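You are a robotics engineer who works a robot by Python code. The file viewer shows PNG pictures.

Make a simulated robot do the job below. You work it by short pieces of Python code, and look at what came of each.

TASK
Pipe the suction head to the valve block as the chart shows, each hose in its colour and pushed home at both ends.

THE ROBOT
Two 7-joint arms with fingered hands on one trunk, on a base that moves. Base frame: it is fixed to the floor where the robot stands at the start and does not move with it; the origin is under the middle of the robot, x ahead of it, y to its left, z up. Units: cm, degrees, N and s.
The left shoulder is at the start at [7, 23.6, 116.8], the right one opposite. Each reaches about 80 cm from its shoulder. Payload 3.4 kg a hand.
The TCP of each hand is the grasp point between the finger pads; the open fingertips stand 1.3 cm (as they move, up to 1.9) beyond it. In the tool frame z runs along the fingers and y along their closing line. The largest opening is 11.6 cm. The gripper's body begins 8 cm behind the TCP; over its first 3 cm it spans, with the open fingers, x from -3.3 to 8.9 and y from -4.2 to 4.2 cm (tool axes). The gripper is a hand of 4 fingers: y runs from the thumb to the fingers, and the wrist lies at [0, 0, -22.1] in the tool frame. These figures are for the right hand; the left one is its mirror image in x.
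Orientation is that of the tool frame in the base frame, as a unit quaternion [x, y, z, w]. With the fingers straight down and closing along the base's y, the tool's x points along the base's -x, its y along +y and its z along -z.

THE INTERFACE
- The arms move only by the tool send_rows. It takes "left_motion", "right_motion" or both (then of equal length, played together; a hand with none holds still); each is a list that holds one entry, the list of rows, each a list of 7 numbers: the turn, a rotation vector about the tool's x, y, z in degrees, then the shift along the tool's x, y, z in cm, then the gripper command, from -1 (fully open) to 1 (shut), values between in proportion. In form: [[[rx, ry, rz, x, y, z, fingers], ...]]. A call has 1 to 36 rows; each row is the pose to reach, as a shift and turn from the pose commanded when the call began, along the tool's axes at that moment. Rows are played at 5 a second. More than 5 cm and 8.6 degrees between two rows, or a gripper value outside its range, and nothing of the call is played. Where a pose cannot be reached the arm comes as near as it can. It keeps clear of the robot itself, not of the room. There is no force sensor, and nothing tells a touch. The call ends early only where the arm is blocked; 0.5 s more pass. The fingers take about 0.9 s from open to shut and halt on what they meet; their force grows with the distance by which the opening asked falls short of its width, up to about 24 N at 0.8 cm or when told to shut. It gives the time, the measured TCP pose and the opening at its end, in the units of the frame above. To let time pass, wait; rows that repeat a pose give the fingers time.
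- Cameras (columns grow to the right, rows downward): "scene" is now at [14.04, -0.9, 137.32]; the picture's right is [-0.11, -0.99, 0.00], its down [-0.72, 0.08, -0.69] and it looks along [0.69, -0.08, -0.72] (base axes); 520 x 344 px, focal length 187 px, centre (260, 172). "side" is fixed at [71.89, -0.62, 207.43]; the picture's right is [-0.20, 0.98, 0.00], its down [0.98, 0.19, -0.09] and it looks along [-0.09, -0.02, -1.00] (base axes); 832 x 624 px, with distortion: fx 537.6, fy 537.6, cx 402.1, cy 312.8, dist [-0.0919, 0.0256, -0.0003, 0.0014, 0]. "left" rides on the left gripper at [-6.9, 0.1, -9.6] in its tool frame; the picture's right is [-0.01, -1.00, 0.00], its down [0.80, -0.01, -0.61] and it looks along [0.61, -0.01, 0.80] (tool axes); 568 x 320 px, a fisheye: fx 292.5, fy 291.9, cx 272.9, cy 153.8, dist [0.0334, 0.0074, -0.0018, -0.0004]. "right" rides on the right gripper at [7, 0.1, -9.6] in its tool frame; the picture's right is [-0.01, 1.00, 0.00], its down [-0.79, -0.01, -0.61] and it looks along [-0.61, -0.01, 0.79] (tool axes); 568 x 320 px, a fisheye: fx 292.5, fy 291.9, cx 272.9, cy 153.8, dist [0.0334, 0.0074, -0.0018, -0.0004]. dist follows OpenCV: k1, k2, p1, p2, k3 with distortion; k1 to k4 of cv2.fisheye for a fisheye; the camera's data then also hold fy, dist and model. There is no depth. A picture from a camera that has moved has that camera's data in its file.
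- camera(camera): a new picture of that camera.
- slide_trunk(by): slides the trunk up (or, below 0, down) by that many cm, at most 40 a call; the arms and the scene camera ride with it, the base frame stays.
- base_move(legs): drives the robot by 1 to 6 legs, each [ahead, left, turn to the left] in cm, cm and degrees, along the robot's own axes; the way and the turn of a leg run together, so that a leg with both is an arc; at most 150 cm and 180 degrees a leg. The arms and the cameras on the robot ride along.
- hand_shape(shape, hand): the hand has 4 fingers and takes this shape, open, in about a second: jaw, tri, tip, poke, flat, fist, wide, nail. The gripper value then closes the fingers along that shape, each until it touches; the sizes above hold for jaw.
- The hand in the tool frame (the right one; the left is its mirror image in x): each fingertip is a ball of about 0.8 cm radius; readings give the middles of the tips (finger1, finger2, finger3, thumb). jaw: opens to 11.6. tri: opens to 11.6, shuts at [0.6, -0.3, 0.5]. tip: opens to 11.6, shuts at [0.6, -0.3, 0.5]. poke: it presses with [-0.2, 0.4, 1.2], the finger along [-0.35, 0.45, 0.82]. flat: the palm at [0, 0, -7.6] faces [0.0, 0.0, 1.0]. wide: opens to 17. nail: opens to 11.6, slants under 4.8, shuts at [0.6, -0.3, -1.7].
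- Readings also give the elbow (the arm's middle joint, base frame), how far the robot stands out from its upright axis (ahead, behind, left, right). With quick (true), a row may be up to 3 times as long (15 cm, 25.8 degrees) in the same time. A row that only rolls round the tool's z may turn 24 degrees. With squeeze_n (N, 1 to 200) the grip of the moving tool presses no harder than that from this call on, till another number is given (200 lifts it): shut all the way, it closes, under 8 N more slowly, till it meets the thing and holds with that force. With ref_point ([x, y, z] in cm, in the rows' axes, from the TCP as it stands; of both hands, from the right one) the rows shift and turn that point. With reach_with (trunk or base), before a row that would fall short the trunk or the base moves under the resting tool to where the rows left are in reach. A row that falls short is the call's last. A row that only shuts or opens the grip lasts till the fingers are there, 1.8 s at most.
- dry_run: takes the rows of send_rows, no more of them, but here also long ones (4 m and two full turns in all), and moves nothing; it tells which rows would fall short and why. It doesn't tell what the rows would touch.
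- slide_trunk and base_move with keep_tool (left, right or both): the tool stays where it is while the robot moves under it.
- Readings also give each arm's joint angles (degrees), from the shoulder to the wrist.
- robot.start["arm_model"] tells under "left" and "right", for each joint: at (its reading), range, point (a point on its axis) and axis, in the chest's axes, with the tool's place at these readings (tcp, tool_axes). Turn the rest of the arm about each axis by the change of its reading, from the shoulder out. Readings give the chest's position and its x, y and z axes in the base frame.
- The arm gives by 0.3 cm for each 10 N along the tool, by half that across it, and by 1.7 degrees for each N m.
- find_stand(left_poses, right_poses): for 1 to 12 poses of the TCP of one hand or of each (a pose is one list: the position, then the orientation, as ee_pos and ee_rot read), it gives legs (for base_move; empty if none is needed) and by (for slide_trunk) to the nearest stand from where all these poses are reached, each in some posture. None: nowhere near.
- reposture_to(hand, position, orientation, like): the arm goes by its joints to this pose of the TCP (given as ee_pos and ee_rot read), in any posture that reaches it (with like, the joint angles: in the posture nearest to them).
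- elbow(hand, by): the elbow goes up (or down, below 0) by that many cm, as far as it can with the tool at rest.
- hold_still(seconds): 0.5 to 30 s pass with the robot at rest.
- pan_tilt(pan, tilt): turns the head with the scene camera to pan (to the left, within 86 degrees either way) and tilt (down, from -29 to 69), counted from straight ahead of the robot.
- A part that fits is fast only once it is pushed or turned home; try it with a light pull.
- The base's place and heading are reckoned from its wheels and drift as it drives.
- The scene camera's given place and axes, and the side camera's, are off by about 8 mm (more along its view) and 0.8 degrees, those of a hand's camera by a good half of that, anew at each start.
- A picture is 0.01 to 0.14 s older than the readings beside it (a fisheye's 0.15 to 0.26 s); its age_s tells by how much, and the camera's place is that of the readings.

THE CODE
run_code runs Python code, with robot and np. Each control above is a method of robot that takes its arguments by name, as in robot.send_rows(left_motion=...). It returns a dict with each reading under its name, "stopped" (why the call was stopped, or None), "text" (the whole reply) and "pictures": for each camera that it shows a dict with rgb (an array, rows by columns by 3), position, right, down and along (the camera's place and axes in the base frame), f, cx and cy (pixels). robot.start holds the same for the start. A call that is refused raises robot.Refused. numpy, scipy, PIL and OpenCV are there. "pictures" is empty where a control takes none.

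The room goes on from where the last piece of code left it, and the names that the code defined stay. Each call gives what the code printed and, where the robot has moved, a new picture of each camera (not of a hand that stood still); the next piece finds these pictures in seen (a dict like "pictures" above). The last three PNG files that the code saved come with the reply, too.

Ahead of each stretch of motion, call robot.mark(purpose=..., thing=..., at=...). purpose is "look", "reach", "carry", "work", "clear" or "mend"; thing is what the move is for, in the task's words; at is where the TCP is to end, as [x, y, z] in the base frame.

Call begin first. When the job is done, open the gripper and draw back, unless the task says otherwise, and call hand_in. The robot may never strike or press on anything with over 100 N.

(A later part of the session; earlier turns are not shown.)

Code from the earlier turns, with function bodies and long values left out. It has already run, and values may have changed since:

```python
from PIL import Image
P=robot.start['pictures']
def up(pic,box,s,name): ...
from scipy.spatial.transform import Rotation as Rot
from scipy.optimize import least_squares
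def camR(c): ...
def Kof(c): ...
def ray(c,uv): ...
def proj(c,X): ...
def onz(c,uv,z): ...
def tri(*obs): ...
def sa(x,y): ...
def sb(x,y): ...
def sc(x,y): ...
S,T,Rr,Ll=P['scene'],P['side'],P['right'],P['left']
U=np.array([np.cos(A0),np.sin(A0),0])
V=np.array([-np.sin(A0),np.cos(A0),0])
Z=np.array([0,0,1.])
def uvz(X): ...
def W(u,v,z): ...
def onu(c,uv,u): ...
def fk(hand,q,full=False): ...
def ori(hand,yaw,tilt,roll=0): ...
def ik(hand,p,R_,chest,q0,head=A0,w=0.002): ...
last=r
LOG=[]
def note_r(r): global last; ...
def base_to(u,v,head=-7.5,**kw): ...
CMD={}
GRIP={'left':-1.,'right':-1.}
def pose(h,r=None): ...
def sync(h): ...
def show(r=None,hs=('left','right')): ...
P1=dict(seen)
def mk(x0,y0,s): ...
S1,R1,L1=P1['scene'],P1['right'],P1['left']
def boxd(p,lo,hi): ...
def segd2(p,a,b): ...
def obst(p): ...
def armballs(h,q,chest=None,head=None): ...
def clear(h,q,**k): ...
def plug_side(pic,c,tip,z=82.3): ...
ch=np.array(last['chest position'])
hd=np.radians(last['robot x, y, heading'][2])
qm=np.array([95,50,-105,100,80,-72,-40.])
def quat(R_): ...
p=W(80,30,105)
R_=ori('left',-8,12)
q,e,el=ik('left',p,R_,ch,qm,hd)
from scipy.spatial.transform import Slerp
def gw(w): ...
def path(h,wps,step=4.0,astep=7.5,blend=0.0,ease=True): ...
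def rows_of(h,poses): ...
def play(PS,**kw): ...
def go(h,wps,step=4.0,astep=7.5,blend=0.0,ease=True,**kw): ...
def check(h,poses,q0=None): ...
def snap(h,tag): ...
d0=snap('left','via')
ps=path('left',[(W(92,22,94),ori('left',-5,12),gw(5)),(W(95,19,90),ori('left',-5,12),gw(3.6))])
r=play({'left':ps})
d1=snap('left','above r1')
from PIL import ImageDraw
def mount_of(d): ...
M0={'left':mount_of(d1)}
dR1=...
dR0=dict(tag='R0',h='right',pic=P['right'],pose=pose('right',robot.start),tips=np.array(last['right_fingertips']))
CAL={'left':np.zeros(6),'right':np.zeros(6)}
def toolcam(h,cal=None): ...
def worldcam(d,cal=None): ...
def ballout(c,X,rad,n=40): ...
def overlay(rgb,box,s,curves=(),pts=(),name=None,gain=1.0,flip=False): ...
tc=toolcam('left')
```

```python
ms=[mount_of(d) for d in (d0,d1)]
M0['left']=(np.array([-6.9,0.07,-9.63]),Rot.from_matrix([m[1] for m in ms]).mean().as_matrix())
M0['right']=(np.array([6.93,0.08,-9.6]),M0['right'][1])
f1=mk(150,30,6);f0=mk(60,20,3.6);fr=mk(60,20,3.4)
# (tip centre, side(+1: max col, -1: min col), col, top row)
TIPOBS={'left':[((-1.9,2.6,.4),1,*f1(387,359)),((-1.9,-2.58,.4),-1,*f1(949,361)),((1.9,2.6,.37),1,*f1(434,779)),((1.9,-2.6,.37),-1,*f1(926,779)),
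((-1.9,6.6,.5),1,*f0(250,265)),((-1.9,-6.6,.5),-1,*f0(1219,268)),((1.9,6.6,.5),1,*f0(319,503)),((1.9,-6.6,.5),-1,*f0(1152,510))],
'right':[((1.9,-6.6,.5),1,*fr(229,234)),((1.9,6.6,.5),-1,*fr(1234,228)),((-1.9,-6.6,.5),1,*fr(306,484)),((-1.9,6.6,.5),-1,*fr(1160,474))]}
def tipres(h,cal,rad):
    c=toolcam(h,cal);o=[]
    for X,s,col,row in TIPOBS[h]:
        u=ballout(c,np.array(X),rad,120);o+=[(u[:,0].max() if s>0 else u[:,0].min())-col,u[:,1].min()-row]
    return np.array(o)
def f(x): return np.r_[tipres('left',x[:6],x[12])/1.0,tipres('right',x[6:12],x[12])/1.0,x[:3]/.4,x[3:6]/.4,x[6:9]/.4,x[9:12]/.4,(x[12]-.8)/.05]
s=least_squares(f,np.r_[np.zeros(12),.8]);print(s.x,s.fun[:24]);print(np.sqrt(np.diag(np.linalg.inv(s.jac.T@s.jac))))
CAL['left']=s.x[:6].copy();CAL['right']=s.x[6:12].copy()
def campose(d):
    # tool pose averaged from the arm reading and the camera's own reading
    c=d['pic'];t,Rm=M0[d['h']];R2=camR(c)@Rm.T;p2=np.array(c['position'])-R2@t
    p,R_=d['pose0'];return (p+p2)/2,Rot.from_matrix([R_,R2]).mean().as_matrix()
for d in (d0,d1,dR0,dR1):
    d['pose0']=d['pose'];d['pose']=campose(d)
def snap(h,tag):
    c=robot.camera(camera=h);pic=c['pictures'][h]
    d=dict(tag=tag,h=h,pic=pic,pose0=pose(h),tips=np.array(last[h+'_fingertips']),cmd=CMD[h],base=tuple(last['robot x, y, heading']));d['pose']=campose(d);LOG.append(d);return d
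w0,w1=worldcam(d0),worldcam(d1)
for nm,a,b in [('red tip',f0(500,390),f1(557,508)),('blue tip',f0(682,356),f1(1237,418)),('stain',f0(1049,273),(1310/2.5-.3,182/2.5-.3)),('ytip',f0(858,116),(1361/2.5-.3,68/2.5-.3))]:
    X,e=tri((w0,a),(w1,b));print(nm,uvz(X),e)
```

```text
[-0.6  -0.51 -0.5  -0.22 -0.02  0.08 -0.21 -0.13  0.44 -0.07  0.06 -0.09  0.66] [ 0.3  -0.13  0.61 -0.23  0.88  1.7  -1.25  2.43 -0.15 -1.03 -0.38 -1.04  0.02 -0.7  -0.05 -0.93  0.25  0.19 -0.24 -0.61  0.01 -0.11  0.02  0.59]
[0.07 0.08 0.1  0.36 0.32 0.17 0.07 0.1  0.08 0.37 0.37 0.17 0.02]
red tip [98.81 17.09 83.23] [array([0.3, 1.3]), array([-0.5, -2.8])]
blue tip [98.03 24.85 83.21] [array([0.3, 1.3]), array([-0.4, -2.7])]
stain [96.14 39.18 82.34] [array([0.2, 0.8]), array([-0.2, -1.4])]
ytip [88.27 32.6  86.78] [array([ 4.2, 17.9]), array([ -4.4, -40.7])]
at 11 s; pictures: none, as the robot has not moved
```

```python
up(P1['side'],(290,120,520,240),6,'a.png')
up(P1['left'],(280,180,500,320),6,'b.png')
for du,dv in ((0,0),(4.5,0),(4.5,4),(6,5)):
  ch2=np.array(last['chest position'])+W(du,dv,0);print(du,dv)
  for nm,h,p,yaw,tl in [('r1far','left',W(95,17.2,83.3),-4,0),('b1far','left',W(94.3,24.8,83.3),5,0),('b2far','left',W(86,45.5,83.3),-12,0),('v1','left',W(72,11.4,88.5),0,0),('v3','left',W(72,3,88.5),0,0),('v5','left',W(72,-5.5,88.5),0,0),('v5back','left',W(69.5,-5.5,88.5),0,0),('v9','right',W(72,-22.5,88.5),0,0),('v6','right',W(72,-9.8,88.5),0,0),('bRfar','right',W(84,-48,83.3),-5,0),('rRfar','right',W(83,-33,83.3),5,0),('yBR','right',W(94,-40,83.3),-95,0)]:
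    q,e,el=ik(h,p,ori(h,yaw,tl),ch2,qm,hd);print('  ',nm,q.round(),round(e,2),el,clear(h,q,chest=ch2))
```

```text
0 0
   r1far [ 79.   5. -94.  12.  93. -77. -87.] 0.46 [ 64.44  18.08 111.48] [(-0.9, 'head', 'fore'), (-0.5, 'post', 'fore')]
   b1far [ 79.  13. -94.  12.  94. -78. -85.] 0.2 [ 64.27  21.78 111.47] [(4.7, 'head', 'fore'), (5.7, 'post', 'fore')]
   b2far [  79.   48.  -97.   37.   97.  -76. -113.] 0.01 [ 57.66  36.88 112.68] [(15.2, 'wall', 'fore'), (17.3, 'chart', 'upper')]
   v1 [  94.   49. -106.  115.   87.  -77.  -23.] 0.0 [ 57.62  37.4  117.44] [(0.5, 'head', 'wr'), (0.6, 'cups', 'fore')]
   v3 [  92.   33. -103.  109.   88.  -78.  -14.] 0.0 [ 62.03  31.06 117.15] [(0.5, 'head', 'wr'), (0.6, 'cups', 'fore')]
   v5 [  90.   16. -101.   97.   89.  -79.   -9.] 0.0 [ 64.56  23.47 116.52] [(0.5, 'head', 'wr'), (0.6, 'cups', 'fore')]
   v5back [  91.   17. -101.  103.   88.  -79.   -4.] 0.0 [ 64.47  23.96 116.63] [(2.8, 'head', 'fore'), (3.1, 'cups', 'fore')]
   v9 [  94.   51. -106.  115.   87.  -77.  -25.] 0.0 [ 56.73 -48.   117.4 ] [(0.5, 'head', 'wr'), (0.6, 'cups', 'fore')]
   v6 [  91.   26. -103.  105.   88.  -78.  -12.] 0.0 [ 63.04 -38.26 116.9 ] [(0.5, 'head', 'wr'), (0.6, 'cups', 'fore')]
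   bRfar [  84.   55. -103.   65.   95.  -72.  -76.] 0.0 [ 54.89 -49.54 114.36] [(17.2, 'chart', 'upper'), (17.2, 'wall', 'fore')]
   rRfar [  86.   48. -105.   82.   90.  -72.  -60.] 0.0 [ 57.59 -47.   114.8 ] [(2.7, 'valve', 'palm'), (2.9, 'head', 'fore')]
   yBR [ 79.  17. -94.  12.  95. -77.  -1.] 0.65 [ 63.74 -33.93 111.46] [(7.0, 'chart', 'upper'), (7.2, 'head', 'fore')]
4.5 0
   r1far [  82.   26. -100.   53.   92.  -75.  -67.] 0.0 [ 67.53  28.07 112.96] [(1.6, 'valve', 'cam'), (1.9, 'post', 'cam')]
   b1far [  83.   35. -100.   55.   93.  -75.  -65.] 0.0 [ 65.75  32.04 113.28] [(6.9, 'wall', 'fore'), (7.6, 'plate', 'fing')]
   b2far [  83.   62. -103.   60.   97.  -72. -104.] 0.0 [ 57.15  41.49 114.43] [(15.2, 'wall', 'fore'), (15.8, 'chart', 'upper')]
   v1 [  94.   53. -107.  126.   84.  -78.  -17.] 0.0 [ 60.65  38.86 117.42] [(0.5, 'head', 'wr'), (0.6, 'cups', 'fore')]
   v3 [  92.   35. -104.  119.   86.  -78.   -6.] 0.0 [ 65.96  32.14 117.23] [(0.5, 'head', 'wr'), (0.6, 'cups', 'fore')]
   v5 [  91.   18. -102.  107.   87.  -79.   -0.] 0.0 [ 68.92  24.22 116.67] [(0.5, 'head', 'wr'), (0.6, 'cups', 'fore')]
   v5back [  91.   18. -102.  112.   86.  -79.    4.] 0.0 [ 68.88  24.37 116.65] [(2.8, 'head', 'fore'), (3.1, 'cups', 'fore')]
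   v9 [  94.   55. -107.  126.   84.  -78.  -19.] 0.0 [ 59.58 -49.52 117.36] [(0.5, 'head', 'wr'), (0.6, 'cups', 'fore')]
   v6 [  92.   28. -103.  115.   86.  -78.   -4.] 0.0 [ 67.15 -39.22 117.  ] [(0.5, 'head', 'wr'), (0.6, 'cups', 'fore')]
   bRfar [  87.   66. -107.   80.   92.  -71.  -71.] 0.0 [ 55.5  -52.34 115.33] [(14.9, 'chart', 'upper'), (17.2, 'wall', 'fore')]
   rRfar [  88.   55. -108.   96.   87.  -71.  -54.] 0.0 [ 59.46 -49.58 115.45] [(2.7, 'valve', 'palm'), (2.9, 'head', 'fore')]
   yBR [  83.   38. -101.   51.   95.  -74.   17.] 0.0 [ 64.73 -43.32 113.32] [(7.2, 'wall', 'fore'), (8.9, 'post', 'cam')]
4.5 4
   r1far [  82.   21. -100.   51.   92.  -76.  -63.] 0.0 [ 68.23  29.79 112.79] [(1.6, 'valve', 'cam'), (1.9, 'post', 'cam')]
   b1far [  83.   32. -100.   56.   93.  -75.  -60.] 0.0 [ 66.51  34.58 113.26] [(6.9, 'wall', 'fore'), (7.6, 'plate', 'fing')]
   b2far [  85.   63. -104.   69.   95.  -72.  -96.] 0.0 [ 57.    45.62 114.83] [(15.2, 'wall', 'fore'), (17.9, 'chart', 'upper')]
   v1 [  93.   45. -106.  123.   85.  -78.  -11.] 0.0 [ 63.44  39.86 117.39] [(0.5, 'head', 'wr'), (0.6, 'cups', 'fore')]
   v3 [  92.   27. -103.  114.   87.  -78.   -3.] 0.0 [ 67.67  32.49 116.99] [(0.5, 'head', 'wr'), (0.6, 'cups', 'fore')]
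   v5 [  90.   10. -101.  100.   88.  -79.    1.] 0.0 [ 69.43  24.33 116.33] [(0.5, 'head', 'wr'), (0.6, 'cups', 'fore')]
   v5back [  90.   10. -101.  105.   87.  -79.    5.] 0.0 [ 69.42  24.44 116.35] [(2.8, 'head', 'fore'), (3.1, 'cups', 'fore')]
   v9 [  95.   63. -108.  127.   84.  -78.  -26.] 0.0 [ 56.4  -47.85 117.22] [(0.5, 'head', 'wr'), (0.6, 'cups', 'fore')]
   v6 [  93.   37. -104.  119.   86.  -78.   -7.] 0.0 [ 65.32 -38.81 117.22] [(0.5, 'head', 'wr'), (0.6, 'cups', 'fore')]
   bRfar [  86.   66. -106.   74.   94.  -71.  -78.] 0.0 [ 55.11 -48.55 115.15] [(13.1, 'chart', 'upper'), (17.2, 'wall', 'fore')]
   rRfar [  88.   60. -108.   94.   88.  -71.  -60.] 0.0 [ 57.8  -46.87 115.53] [(2.7, 'valve', 'palm'), (2.9, 'head', 'fore')]
   yBR [  82.   39. -100.   44.   96.  -75.   10.] 0.0 [ 64.47 -39.65 113.03] [(7.2, 'wall', 'fore'), (8.6, 'chart', 'upper')]
6 5
   r1far [  83.   24. -101.   59.   91.  -75.  -58.] 0.0 [ 69.45  31.93 113.13] [(1.6, 'valve', 'cam'), (1.9, 'post', 'cam')]
   b1far [  84.   34. -102.   64.   92.  -74.  -55.] 0.0 [ 67.47  36.72 113.65] [(6.9, 'wall', 'fore'), (7.6, 'plate', 'fing')]
   b2far [  86.   66. -106.   76.   94.  -71.  -92.] 0.0 [ 57.19  47.46 115.21] [(15.2, 'wall', 'fore'), (17.5, 'chart', 'upper')]
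   v1 [  93.   43. -105.  125.   84.  -78.   -7.] 0.0 [ 65.32  40.38 117.33] [(0.5, 'head', 'wr'), (0.6, 'cups', 'fore')]
   v3 [  91.   25. -103.  115.   86.  -78.    1.] 0.0 [ 69.45  32.72 116.91] [(0.5, 'head', 'wr'), (0.6, 'cups', 'fore')]
   v5 [  90.    8. -101.  101.   88.  -80.    4.] 0.0 [ 70.96  24.44 116.26] [(0.5, 'head', 'wr'), (0.6, 'cups', 'fore')]
   v5back [  90.    8. -101.  105.   87.  -80.    8.] 0.0 [ 70.96  24.42 116.25] [(2.8, 'head', 'fore'), (3.1, 'cups', 'fore')]
   v9 [  95.   67. -108.  131.   82.  -78.  -26.] 0.0 [ 56.26 -47.8  117.06] [(0.5, 'head', 'wr'), (0.6, 'cups', 'fore')]
   v6 [  93.   40. -105.  124.   85.  -78.   -6.] 0.0 [ 66.07 -38.97 117.24] [(0.5, 'head', 'wr'), (0.6, 'cups', 'fore')]
   bRfar [  87.   70. -107.   77.   94.  -71.  -79.] 0.0 [ 55.18 -48.3  115.36] [(11.7, 'chart', 'upper'), (15.9, 'rib', 'upper')]
   rRfar [  89.   63. -109.   98.   87.  -71.  -60.] 0.0 [ 57.85 -46.85 115.68] [(2.7, 'valve', 'palm'), (2.9, 'head', 'fore')]
   yBR [  83.   44. -101.   51.   96.  -74.   12.] 0.0 [ 64.61 -40.62 113.54] [(7.2, 'wall', 'fore'), (8.1, 'chart', 'upper')]
at 11 s; pictures: a.png, b.png
```

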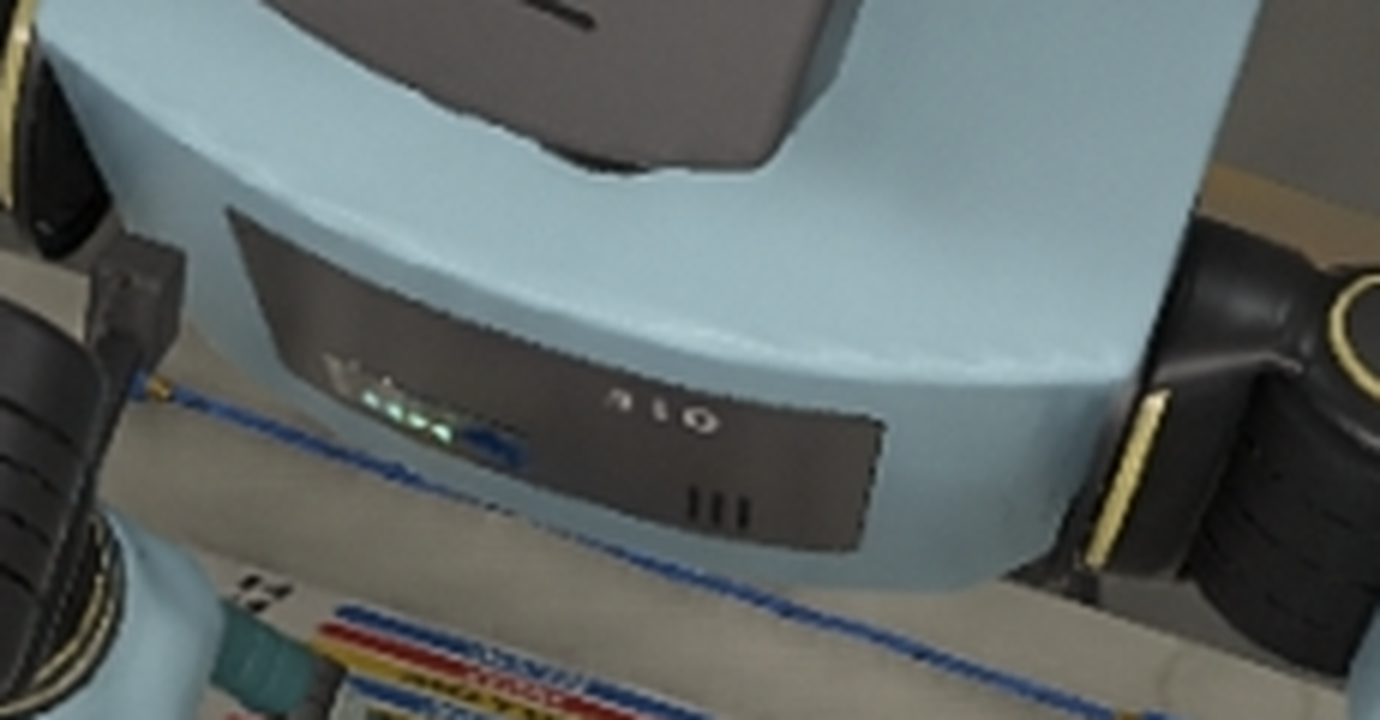

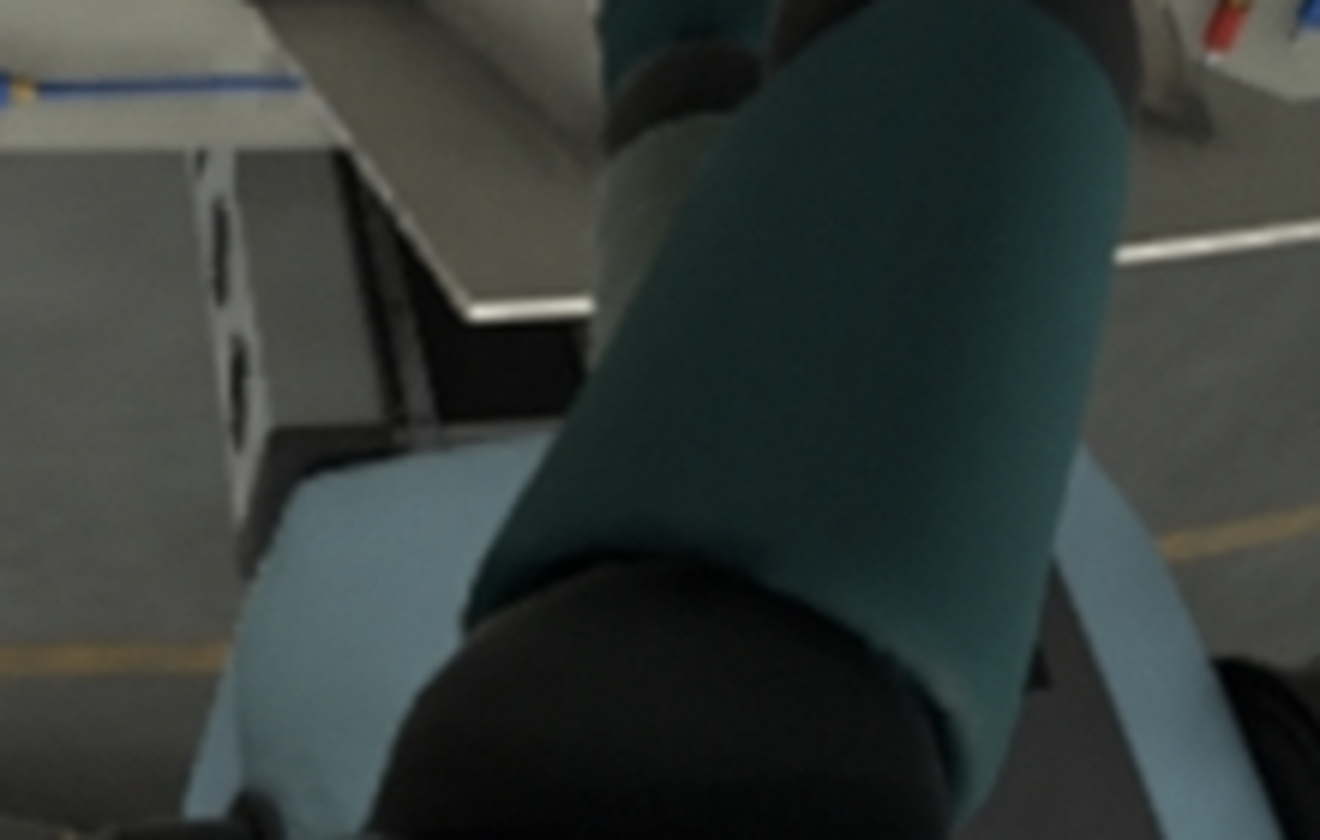

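```python
fs=mk(290,120,6);fl=mk(280,180,6)
for z in (94,98,102): print(z,[uvz(onz(T,fs(*p),z)) for p in [(400,478),(560,535),(760,580),(960,590)]])
wl=worldcam(dict(h='left',pic=L1,pose=(W(79,19.45,119.46),Rot.from_quat([0.067,0.998,-0.001,-0.003]).as_matrix())))
for z in (94,98,102): print(z,[uvz(onz(wl,fl(*p),z)) for p in [(300,485),(430,450),(550,432),(1085,447)]])
for v in (-5,0,4):
    d=ray(wl,fl(550,432));print(uvz(wl['position']+d*((v-wl['position']@V)/(d@V))))
# plate corner from two side pictures with the known base move
C=Rot.from_euler('z',-7.5,degrees=True).as_matrix();t=np.array([29.48,-8.8,-.2])
T2=dict(T);T2.update(position=C.T@(T['position']-t),right=C.T@T['right'],down=C.T@T['down'],along=C.T@T['along'])
fb0=mk(340,0,4)
for a,b in [((692,294),(858,551)),((755,133),(886,420)),((618,258),(718,508)),((745,335),(965,590))]:
    print(tri((T,fb0(*a)),(T2,fs(*b))))
```

```text
94 [array([ 41.58, -11.88,  94.  ]), array([41.74, -5.7 , 94.  ]), array([41.  ,  1.66, 94.  ]), array([39.02,  8.59, 94.  ])]
98 [array([ 42.63, -11.15,  98.  ]), array([42.78, -5.19, 98.  ]), array([42.07,  1.91, 98.  ]), array([40.16,  8.6 , 98.  ])]
102 [array([ 43.68, -10.42, 102.  ]), array([ 43.83,  -4.68, 102.  ]), array([ 43.14,   2.16, 102.  ]), array([ 41.3,   8.6, 102. ])]
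94 [array([27.37,  5.53, 94.  ]), array([29.52,  0.76, 94.  ]), array([30.3, -3.9, 94. ]), array([ 24.52, -32.  ,  94.  ])]
98 [array([34.03,  7.05, 98.  ]), array([35.94,  2.81, 98.  ]), array([36.64, -1.32, 98.  ]), array([ 31.5 , -26.26,  98.  ])]
102 [array([ 40.69,   8.57, 102.  ]), array([ 42.36,   4.87, 102.  ]), array([ 42.97,   1.25, 102.  ]), array([ 38.48, -20.52, 102.  ])]
[27.61 -5.   92.3 ]
[ 39.89  -0.   100.05]
[ 49.71   4.   106.26]
(array([ 12.3 ,   9.88, 107.83]), [array([0.6, 0.5]), array([-0.6, -0.6])])
(array([ 12.44,   9.92, 121.48]), [array([0.8, 0.7]), array([-0.8, -0.7])])
(array([ 13.58,   5.63, 111.85]), [array([0.3, 0.3]), array([-0.4, -0.3])])
(array([ 10.98,  13.49, 102.81]), [array([0.6, 0.5]), array([-0.6, -0.6])])
at 11 s; pictures: none, as the robot has not moved
```

```python
import time
robot.mark(purpose='reach',thing='red hose plug',at=W(95,17,83.5).tolist())
cl=CMD['left']
r=base_to(35.6,-4.9,-7.7,keep_tool='left');show()
psL=path('left',[(W(95,17.3,87.5),ori('left',-4,2),gw(3.6))],step=2.5,astep=4)
psR=path('right',[(W(66,-30,122),ori('right',0,2),gw(8)),(W(76,-42,104),ori('right',0,2),gw(3.6))],blend=2)
check('left',psL);check('right',psR)
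r=play({'left':psL,'right':psR});show()
d2=snap('left','above r1 b');dR2=snap('right','wait')
up(d2['pic'],None,2.5,'a.png')
```

```text
t 13.2 stopped None base [34.41, -9.49, -7.8] chest [ 35.92  -4.75 116.82]
left uvz [95.1  19.01 89.98] err [0. 0. 0.] [0. 0. 0.] w 3.49 elbow [ 64.29  35.52 115.8 ] q [88.3, 43.7, -96.5, 81.1, 83.0, -72.1, -55.9]
   tips [[-1.91, 2.65, 0.49], [1.8, 2.56, 0.46], [1.89, -2.65, 0.51], [-1.89, -2.65, 0.45]]
right uvz [ 63.43 -11.44 126.37] err [0. 0. 0.] [0. 0. 0.] w 11.58 elbow [ 61.82 -38.01 134.  ] q [129.0, 25.9, -69.3, 100.4, 136.0, -114.9, 2.1]
   tips [[1.91, 6.55, 0.54], [-1.96, 6.55, 0.53], [-1.92, -6.59, 0.51], [1.91, -6.61, 0.52]]
n 4 ikerr 0.0 worst [((1.6, 'valve', 'cam'), [95.0, 17.3, 87.5]), ((1.8, 'valve', 'cam'), [95.0, 17.6, 87.9])] qend [ 85.  32. -96.  64.  89. -79. -62.]
n 12 ikerr 0.0 worst [((12.9, 'head', 'fing'), [73.5, -39.0, 108.4]), ((13.0, 'head', 'fing'), [71.9, -37.1, 111.4])] qend [ 121.   82. -106.  113.   99. -100.  -59.]
t 17.1 stopped None base [34.41, -9.49, -7.8] chest [ 36.    -4.93 116.7 ]
left uvz [94.88 17.39 87.43] err [-0.12  0.09 -0.07] [-0.13 -0.19 -0.21] w 3.49 elbow [ 67.13  31.39 114.73] q [85.8, 33.5, -96.5, 65.9, 89.4, -78.5, -61.3]
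   tips [[-1.91, 2.65, 0.49], [1.8, 2.56, 0.46], [1.89, -2.65, 0.51], [-1.89, -2.65, 0.45]]
right uvz [ 75.83 -42.08 103.9 ] err [-0.17 -0.08 -0.1 ] [0.13 0.06 0.05] w 3.56 elbow [ 48.17 -55.35 119.12] q [116.3, 82.6, -100.7, 114.4, 98.4, -100.8, -57.8]
   tips [[1.87, 2.62, 0.51], [-1.95, 2.62, 0.54], [-1.81, -2.73, 0.45], [1.96, -2.59, 0.46]]
at 17 s; pictures: scene, right, left, side, a.png
```

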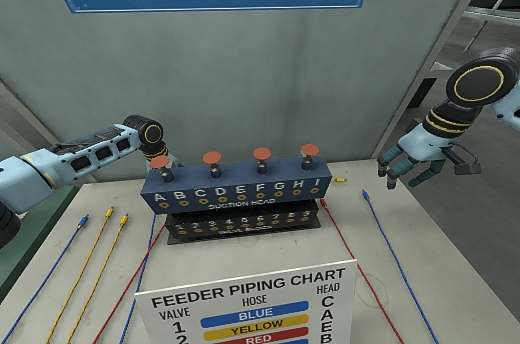

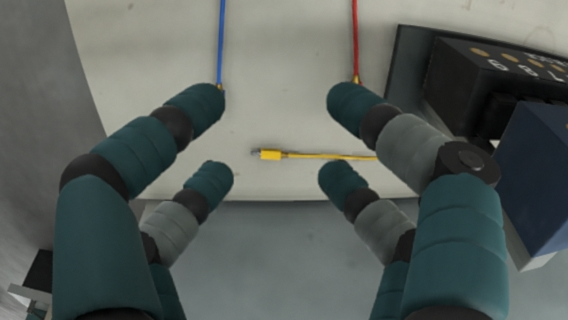

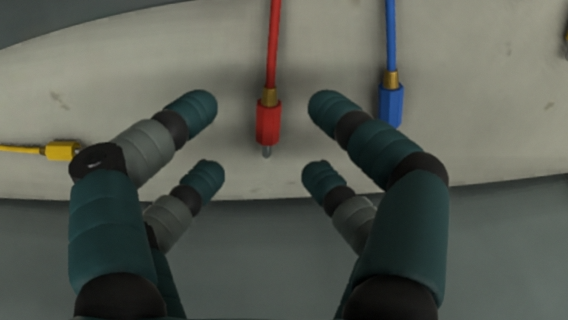

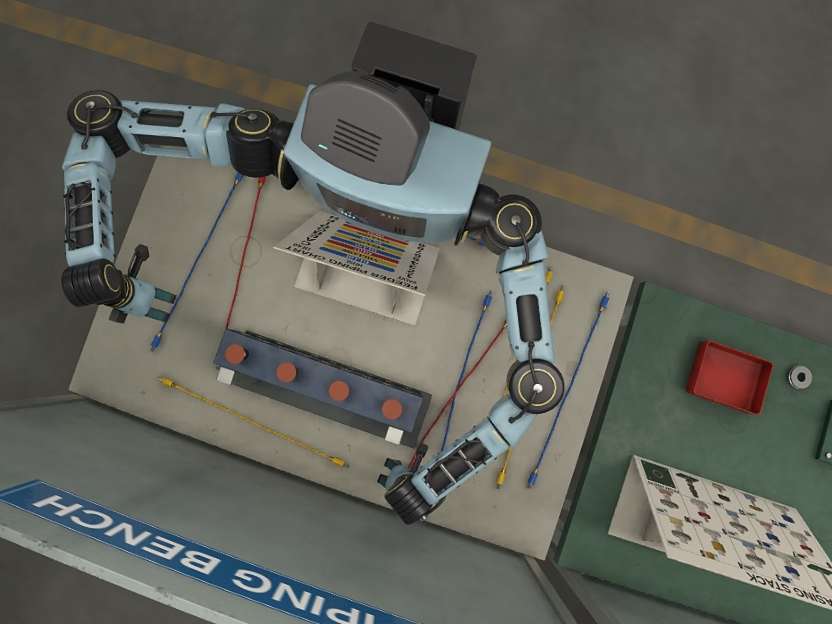

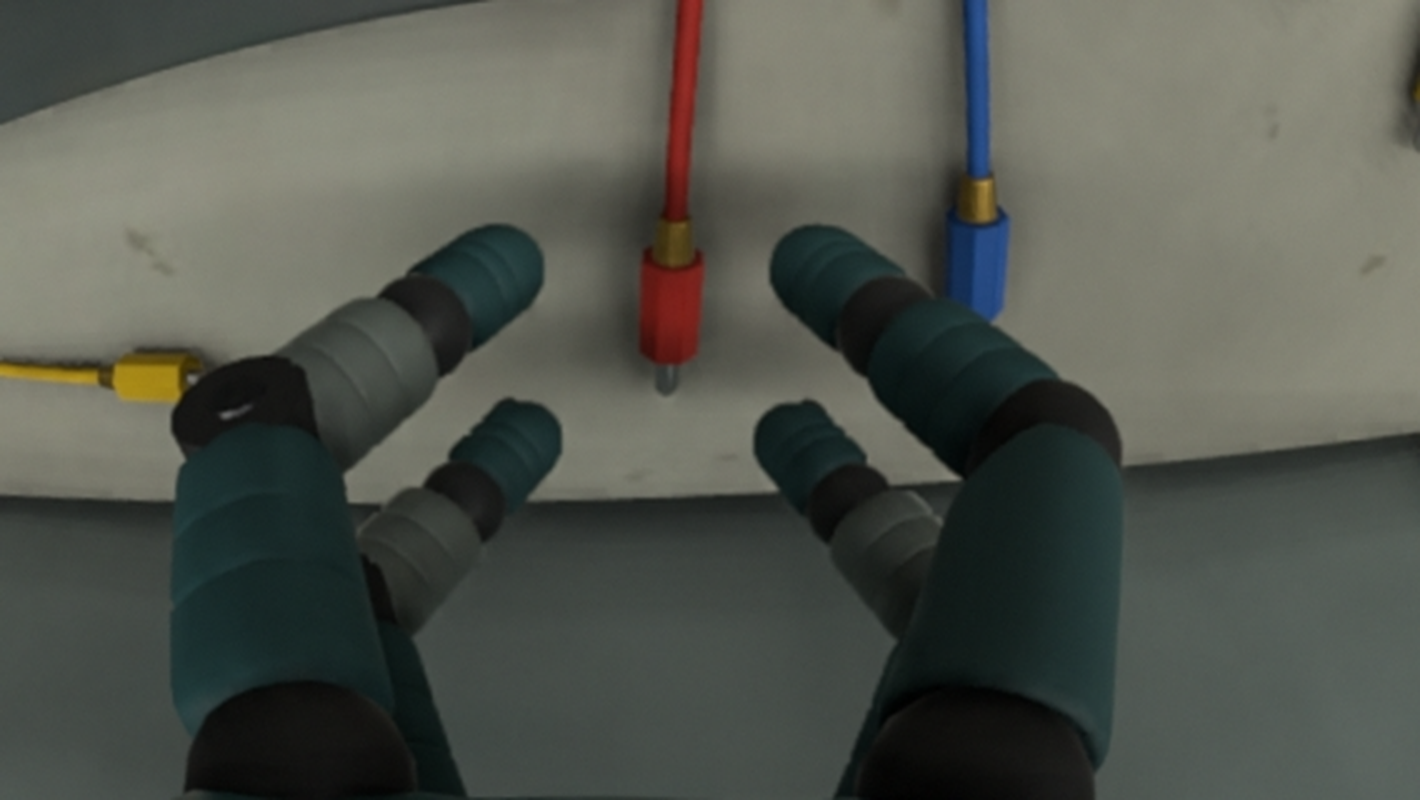

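```python
from scipy.spatial import ConvexHull
from scipy import ndimage as ndi
PLUG=dict(D=1.6,L=2.8,Lp=1.4,rp=.3,Lb=1.2,rb0=.55,rb1=.42)
def pframe(yaw,pitch,roll,Rb=np.eye(3)): return Rb@Rot.from_euler('ZYX',[yaw,-pitch,roll],degrees=True).as_matrix()
def ring(x,r,n=24,ph=0):
    t=np.arange(n)*2*np.pi/n+ph;return np.c_[np.full(n,x),r*np.cos(t),r*np.sin(t)]
def parts(d=None):
    d=d or PLUG;ro=d['D']/2/np.cos(np.pi/8)   # origin: middle of the body's front face, x toward the pin
    return dict(body=np.r_[ring(0,ro,8,np.pi/8),ring(-d['L'],ro,8,np.pi/8)],
      pin=np.r_[ring(0,d['rp']),ring(d['Lp']-.2,d['rp']),ring(d['Lp'],d['rp']*.55)],
      boot=np.r_[ring(-d['L'],d['rb0']),ring(-d['L']-d['Lb'],d['rb1'])])
def hullpx(c,X,sub=4):
    u=proj(c,X);v=ConvexHull(u).vertices;E=[]
    for a,b in zip(v,np.roll(v,-1)):
        E+=[X[a]*(1-t)+X[b]*t for t in np.arange(sub)/sub]
    return proj(c,np.array(E))
def sdist(poly,q):
    a=poly;b=np.roll(poly,-1,0);e=b-a;w=q[:,None]-a[None];t=np.clip((w*e).sum(-1)/np.maximum((e*e).sum(-1),1e-12),0,1)
    d=np.linalg.norm(w-t[...,None]*e,axis=-1);i=d.argmin(1);k=np.arange(len(q))
    cr=e[i,0]*w[k,i,1]-e[i,1]*w[k,i,0]
    return d[k,i]*np.where(cr>0,-1,1)
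def chroma(rgb,col):
    f=np.asarray(rgb,np.float32);R_,G,B=f[...,0],f[...,1],f[...,2]
    return {'r':R_-G,'b':B-(R_+G)/2,'y':(R_+G)/2-B}[col]
def edgepts(rgb,col,poly,excl=(),rng=3.0,n=90):
    ch_=chroma(rgb,col);cl=np.r_[poly,poly[:1]];sl=np.r_[0,np.cumsum(np.linalg.norm(np.diff(cl,axis=0),axis=1))]
    ts=np.linspace(0,sl[-1],n,endpoint=False);g=lambda t:np.c_[np.interp(t%sl[-1],sl,cl[:,0]),np.interp(t%sl[-1],sl,cl[:,1])]
    q=g(ts);tg=g(ts+.8)-g(ts-.8);nr=np.c_[tg[:,1],-tg[:,0]];nr/=np.linalg.norm(nr,axis=1)[:,None]
    o=np.arange(-rng-3,rng+3.01,.25);out=[]
    for a,nn in zip(q,nr):
        if any(sdist(e,a[None])[0]<1.5 for e in excl): continue
        xy=a+o[:,None]*nn
        if xy.min()<1 or xy[:,0].max()>ch_.shape[1]-2 or xy[:,1].max()>ch_.shape[0]-2: continue
        pr=ndi.map_coordinates(ch_,[xy[:,1],xy[:,0]],order=1);gr=-np.gradient(ndi.gaussian_filter1d(pr,3))
        m=np.where(abs(o)<=rng)[0];i=m[gr[m].argmax()]
        if i in(m[0],m[-1]): continue
        hi=pr[max(0,i-10)];lo=pr[min(len(o)-1,i+10)]
        if hi-lo<{'r':22,'b':16,'y':25}[col]: continue
        w=np.clip(gr[max(0,i-8):i+9]-gr[i]*.35,0,None);out.append(a+nn*(w@o[max(0,i-8):i+9])/w.sum())
    return np.array(out).reshape(-1,2)
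def plugcurves(c,p,Rp,d=None):
    cv=[]
    for k,X in parts(d).items():
        h=hullpx(c,p+X@Rp.T);cv.append((np.r_[h,h[:1]],'white' if k=='body' else 'cyan'))
    return cv
def hosepoly(c,p,Rp): return hullpx(c,p+np.r_[ring(-PLUG['L'],.56),ring(-PLUG['L']-3,.4)]@Rp.T)
RT=np.array([U,V,Z]).T
views=[d0,d1,d2]
def pert(c,e):
    c=dict(c);Rm=camR(c)@Rot.from_rotvec(np.radians(e[3:])).as_matrix();c.update(position=c['position']+e[:3],right=Rm[:,0],down=Rm[:,1],along=Rm[:,2]);return c
wc=[worldcam(d) for d in views]
X,e=tri((wc[0],f0(500,390)),(wc[1],f1(557,508)),(wc[2],(667/2.5-.3,386/2.5-.3)));print(uvz(X),e)
for nm,a in [('stain',[f0(1049,273),(1310/2.5-.3,182/2.5-.3),(1373/2.5-.3,265/2.5-.3)]),('stain2',[f0(877,201),(1195/2.5-.3,48/2.5-.3),(1273/2.5-.3,130/2.5-.3)])]:
    X,e=tri(*zip(wc,a));print(nm,uvz(X),e)
ims=[]
for c in wc:
    p=W(97.6,17.15,83.1);Rp=pframe(-1,0,0,RT);u=proj(c,p-1.2*U).astype(int)
    ims.append(overlay(c['rgb'],(u[0]-28,u[1]-45,u[0]+28,u[1]+45),9,plugcurves(c,p,Rp),gain=1.3))
def hcat(ims,name):
    o=Image.new('RGB',(sum(i.width for i in ims),max(i.height for i in ims)));x=0
    for i in ims: o.paste(i,(x,0));x+=i.width
    o.save(name)
hcat(ims,'a.png')
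```

```text
[98.55 17.21 83.51] [array([0.2, 1.3]), array([ 0.3, -3. ]), array([-0.6,  0.1])]
stain [96.07 39.15 82.39] [array([0.1, 0.7]), array([ 0.3, -1.8]), array([-0.4,  0.7])]
stain2 [92.14 32.84 82.4 ] [array([0.2, 0.6]), array([ 0.4, -1.9]), array([-0.6,  0.7])]
at 17 s; pictures: a.png
```

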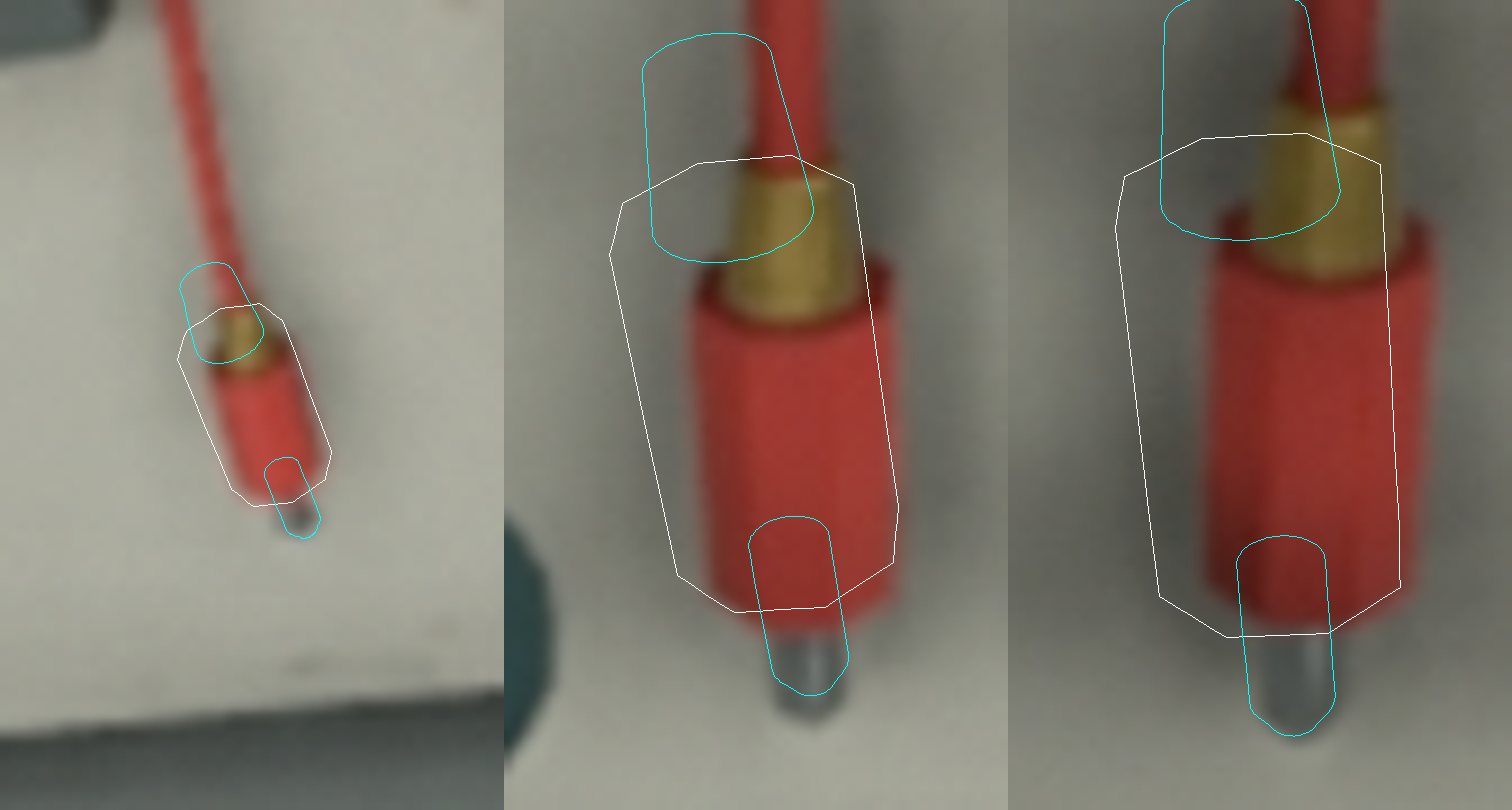

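```python
def fit0(x,rng):
    def model(x):
        d=dict(PLUG,D=x[6],L=x[7]);return x[:3],pframe(x[3],x[4],x[5],RT),d
    p,Rp,d=model(x);E=[]
    for i,c in enumerate(wc):
        c=pert(c,x[8+6*i:14+6*i]);E.append(edgepts(c['rgb'],'r',hullpx(c,p+parts(d)['body']@Rp.T),[hullpx(c,p+np.r_[ring(-d['L'],.48),ring(-d['L']-3,.4)]@Rp.T)],rng))
    def f(x):
        p,Rp,d=model(x);o=[]
        for i,c in enumerate(wc):
            c=pert(c,x[8+6*i:14+6*i]);o.append(sdist(hullpx(c,p+parts(d)['body']@Rp.T),E[i])/.6);o.append(x[8+6*i:14+6*i]/np.r_[.06,.06,.06,.15,.15,.15])
        return np.r_[np.concatenate(o),x[4]/1.,x[5]/15]
    s=least_squares(f,x,loss='soft_l1');return s.x,E,model
x=np.r_[W(97.65,17.25,83.2),-9,0,0,1.35,2.4,np.zeros(18)]
for rng in (5,3,2,2): x,E,model=fit0(x,rng)
print(uvz(x[:3]),x[3:8],x[8:].reshape(3,6))
p,Rp,d=model(x);d.update(Lp=1.3,rp=.27,Lb=1.0,rb0=.45,rb1=.35);ims=[]
for i,c in enumerate(wc):
    c=pert(c,x[8+6*i:14+6*i]);u=proj(c,p-1.2*U).astype(int)
    ims.append(overlay(c['rgb'],(u[0]-28,u[1]-45,u[0]+28,u[1]+45),9,plugcurves(c,p,Rp,d),[(E[i],'lime')],gain=1.3))
hcat(ims,'a.png')
```

```text
[96.52 17.52 84.66] [-6.92 -0.51  1.01  1.22  2.2 ] [[ 0.   -0.04  0.04 -0.28 -0.26 -0.06]
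 [-0.05 -0.01 -0.04  0.11 -0.02  0.01]
 [ 0.04  0.04  0.   -0.05  0.07  0.  ]]
at 17 s; pictures: a.png
```

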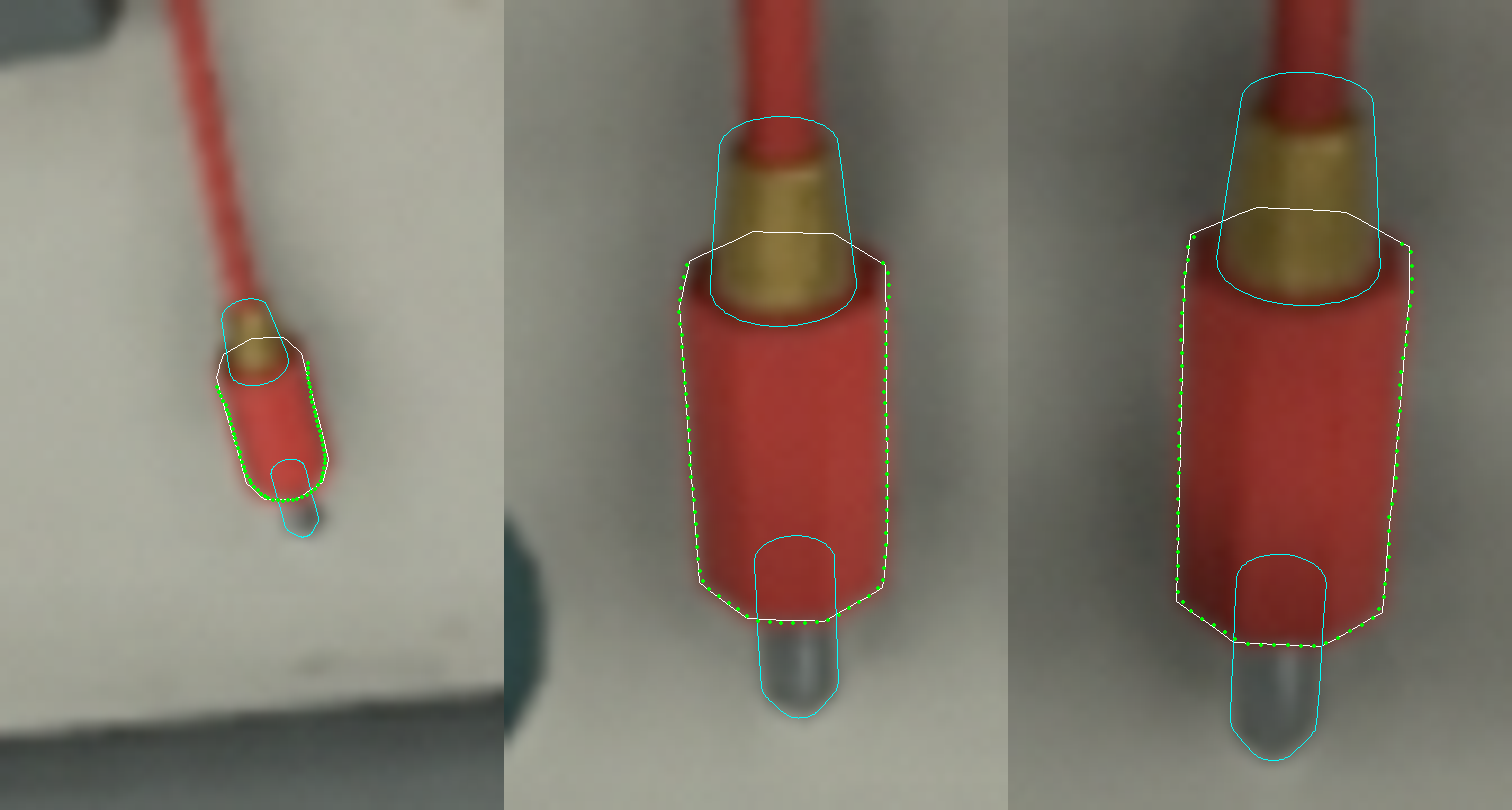

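```python
TZ=82.35
PLUG.update(D=1.36,L=2.45,Lp=1.45,rp=.3,Lb=1.0,rb0=.47,rb1=.36)
def fit_table(d,col,p0,yaw0,tz=None,rngs=(6,4,2.5,2),excl=()):
    """one view, plug lying on the table; returns uvz of front face middle, yaw, roll"""
    c=worldcam(d);z=(TZ if tz is None else tz)+PLUG['D']/2;x=np.r_[p0[0],p0[1],yaw0,0.,0.]
    mod=lambda x:(W(x[0],x[1],z+x[4]),pframe(x[2],0,x[3],RT))
    for rng in rngs:
        p,Rp=mod(x);E=edgepts(c['rgb'],col,hullpx(c,p+parts()['body']@Rp.T),[hosepoly(c,p,Rp),*excl],rng)
        def f(x):
            p,Rp=mod(x);return np.r_[sdist(hullpx(c,p+parts()['body']@Rp.T),E)/.6,x[3]/10,x[4]/.02]
        s=least_squares(f,x,loss='soft_l1');x=s.x
    p,Rp=mod(x);u=proj(c,p-1.2*Rp[:,0]).astype(int)
    im=overlay(c['rgb'],(u[0]-45,u[1]-50,u[0]+45,u[1]+50),7,plugcurves(c,p,Rp),[(E,'lime')],gain=1.3)
    print('plug',uvz(p),'yaw %.1f roll %.1f n %d rms %.2f'%(x[2],x[3],len(E),.6*np.sqrt(np.mean(s.fun[:-2]**2))))
    return uvz(p),x[2],im
pu,yw,im=fit_table(d2,'r',(97.7,17.2),-7)
GB=1.8
def grasp_pose(h,pu,yaw,z,tilt=0):
    a=np.radians(yaw);return W(pu[0]-(GB+1.9)*np.cos(a),pu[1]-(GB+1.9)*np.sin(a),z),ori(h,yaw,tilt)
p,R_=grasp_pose('left',pu,yw,84.5)
ps=path('left',[(p,R_,gw(3.2))],step=1.5);check('left',ps)
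r=play({'left':ps});show(hs=['left'])
d3=snap('left','low r1')
for tz in (81.9,82.35,82.8):
    print(tz);fit_table(d2,'r',pu,yw,tz);a=fit_table(d3,'r',pu,yw,tz)
    if tz==82.35: a[2].save('b.png')
up(d3['pic'],None,2.5,'a.png')
```

```text
plug [97.67 17.33 83.04] yaw -6.9 roll 2.0 n 74 rms 0.23
n 4 ikerr 0.0 worst [((1.7, 'valve', 'cam'), [94.8, 17.4, 87.0]), ((1.9, 'valve', 'cam'), [94.5, 17.5, 86.0])] qend [ 83.  33. -97.  63.  90. -77. -66.]
t 18.5 stopped None base [34.41, -9.49, -7.8] chest [ 36.    -4.93 116.7 ]
left uvz [93.95 17.81 84.51] err [-0.05  0.03  0.01] [ 0.11  0.   -0.27] w 3.22 elbow [ 67.07  31.23 113.15] q [82.7, 33.3, -96.8, 64.6, 89.0, -77.4, -65.1]
   tips [[-1.9, 2.43, 0.55], [1.83, 2.39, 0.46], [1.83, -2.36, 0.55], [-1.91, -2.38, 0.51]]
81.9
plug [97.92 17.31 82.73] yaw -6.9 roll 1.5 n 73 rms 0.44
plug [97.78 17.22 83.04] yaw -6.9 roll -1.9 n 73 rms 0.33
82.35
plug [97.67 17.33 83.04] yaw -7.0 roll 2.1 n 74 rms 0.23
plug [97.75 17.22 83.07] yaw -6.9 roll -1.8 n 73 rms 0.31
82.8
plug [97.34 17.37 83.47] yaw -6.9 roll 3.4 n 73 rms 0.22
plug [97.39 17.29 83.44] yaw -6.9 roll 0.4 n 73 rms 0.29
at 19 s; pictures: scene, left, side, b.png, a.png
```

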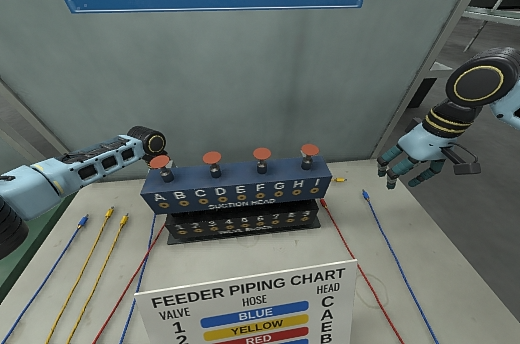

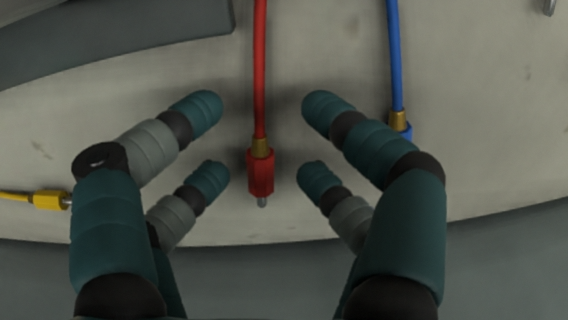

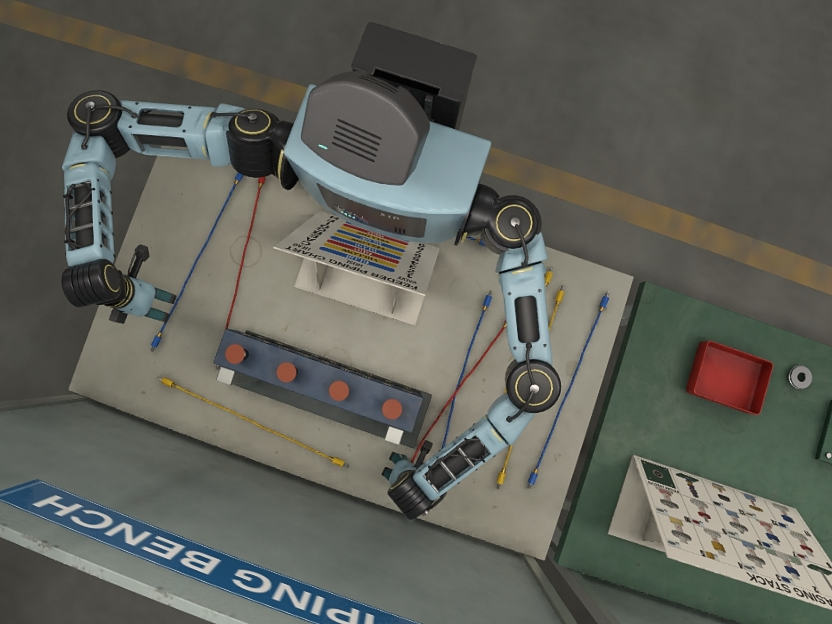

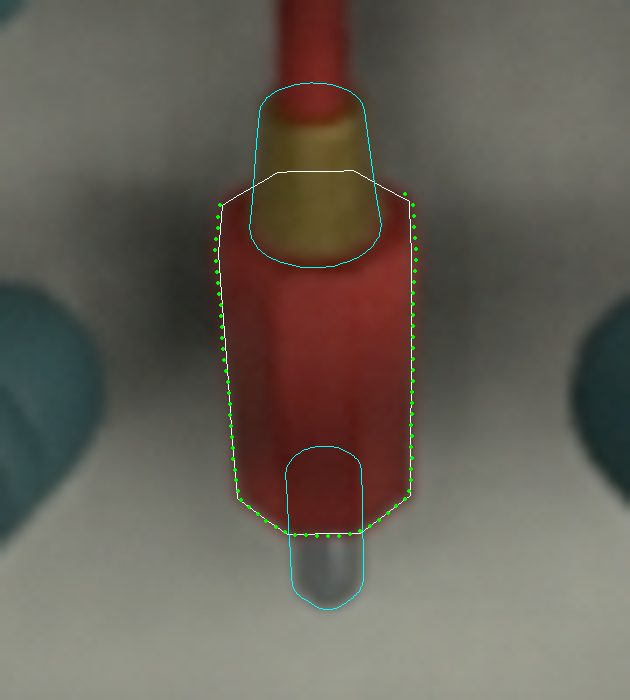

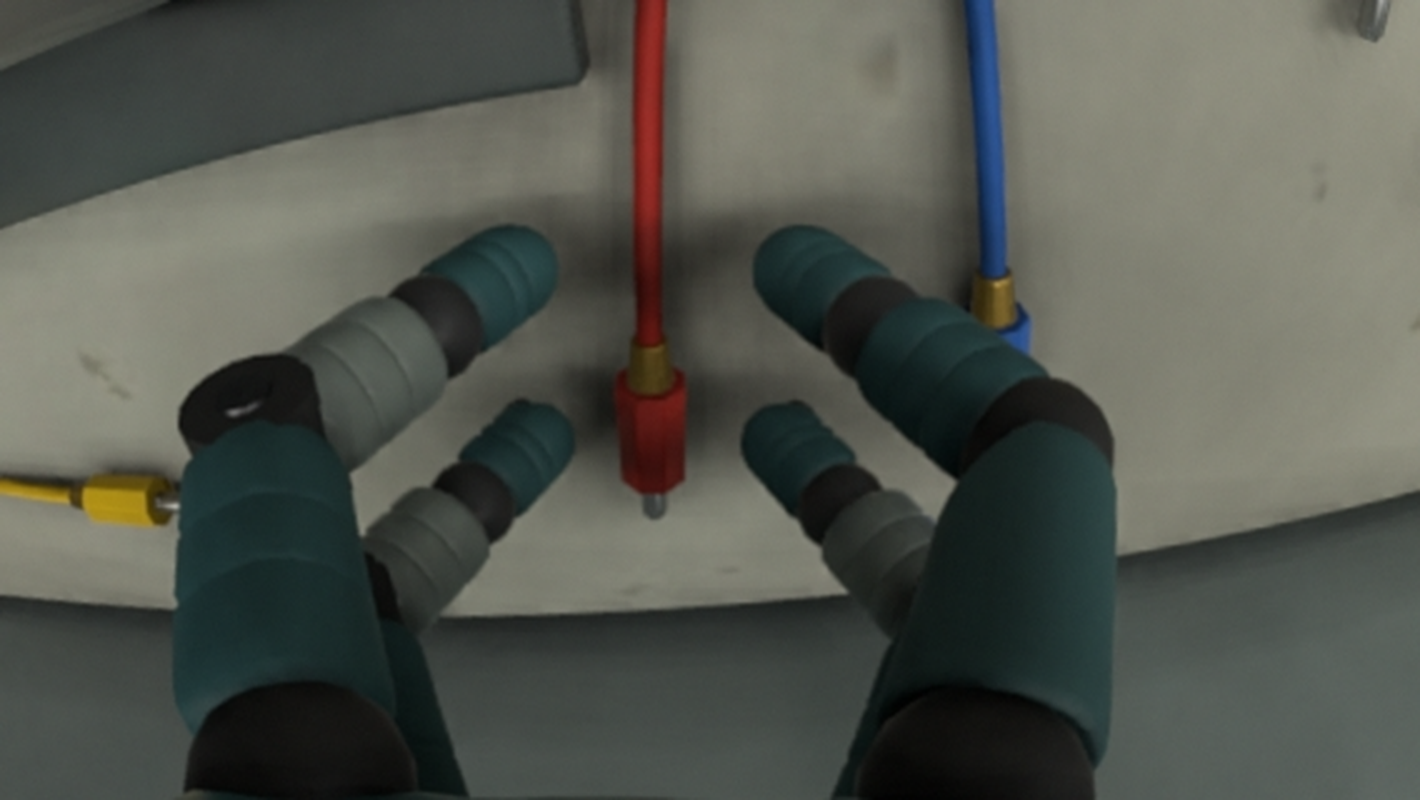

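```python
p,R_=grasp_pose('left',(97.65,17.25),-6.9,83.6)
r=go('left',[(p,R_,gw(2.8))],step=.5,ease=False);show(hs=['left'])
d4=snap('left','touch r1');print(uvz(d4['pose'][0]))
for tz in (82.0,82.35,82.8):
    a=fit_table(d4,'r',pu,yw,tz)
up(d4['pic'],None,2.5,'a.png')
```

```text
t 19.5 stopped None base [34.41, -9.49, -7.8] chest [ 36.    -4.93 116.7 ]
left uvz [93.92 17.78 83.52] err [-0.05  0.09 -0.08] [ 0.11  0.   -0.3 ] w 2.82 elbow [ 67.24  31.2  112.94] q [81.7, 32.9, -96.9, 64.1, 88.5, -76.4, -65.1]
   tips [[-1.8, 2.13, 0.38], [1.92, 2.18, 0.46], [1.91, -2.17, 0.35], [-1.93, -2.21, 0.51]]
[93.9  17.81 83.57]
plug [97.68 17.3  82.95] yaw -7.0 roll -0.6 n 68 rms 0.35
plug [97.6  17.32 83.03] yaw -6.9 roll 3.0 n 67 rms 0.25
plug [97.29 17.36 83.32] yaw -7.3 roll 1.4 n 68 rms 0.37
at 20 s; pictures: scene, left, side, a.png
```

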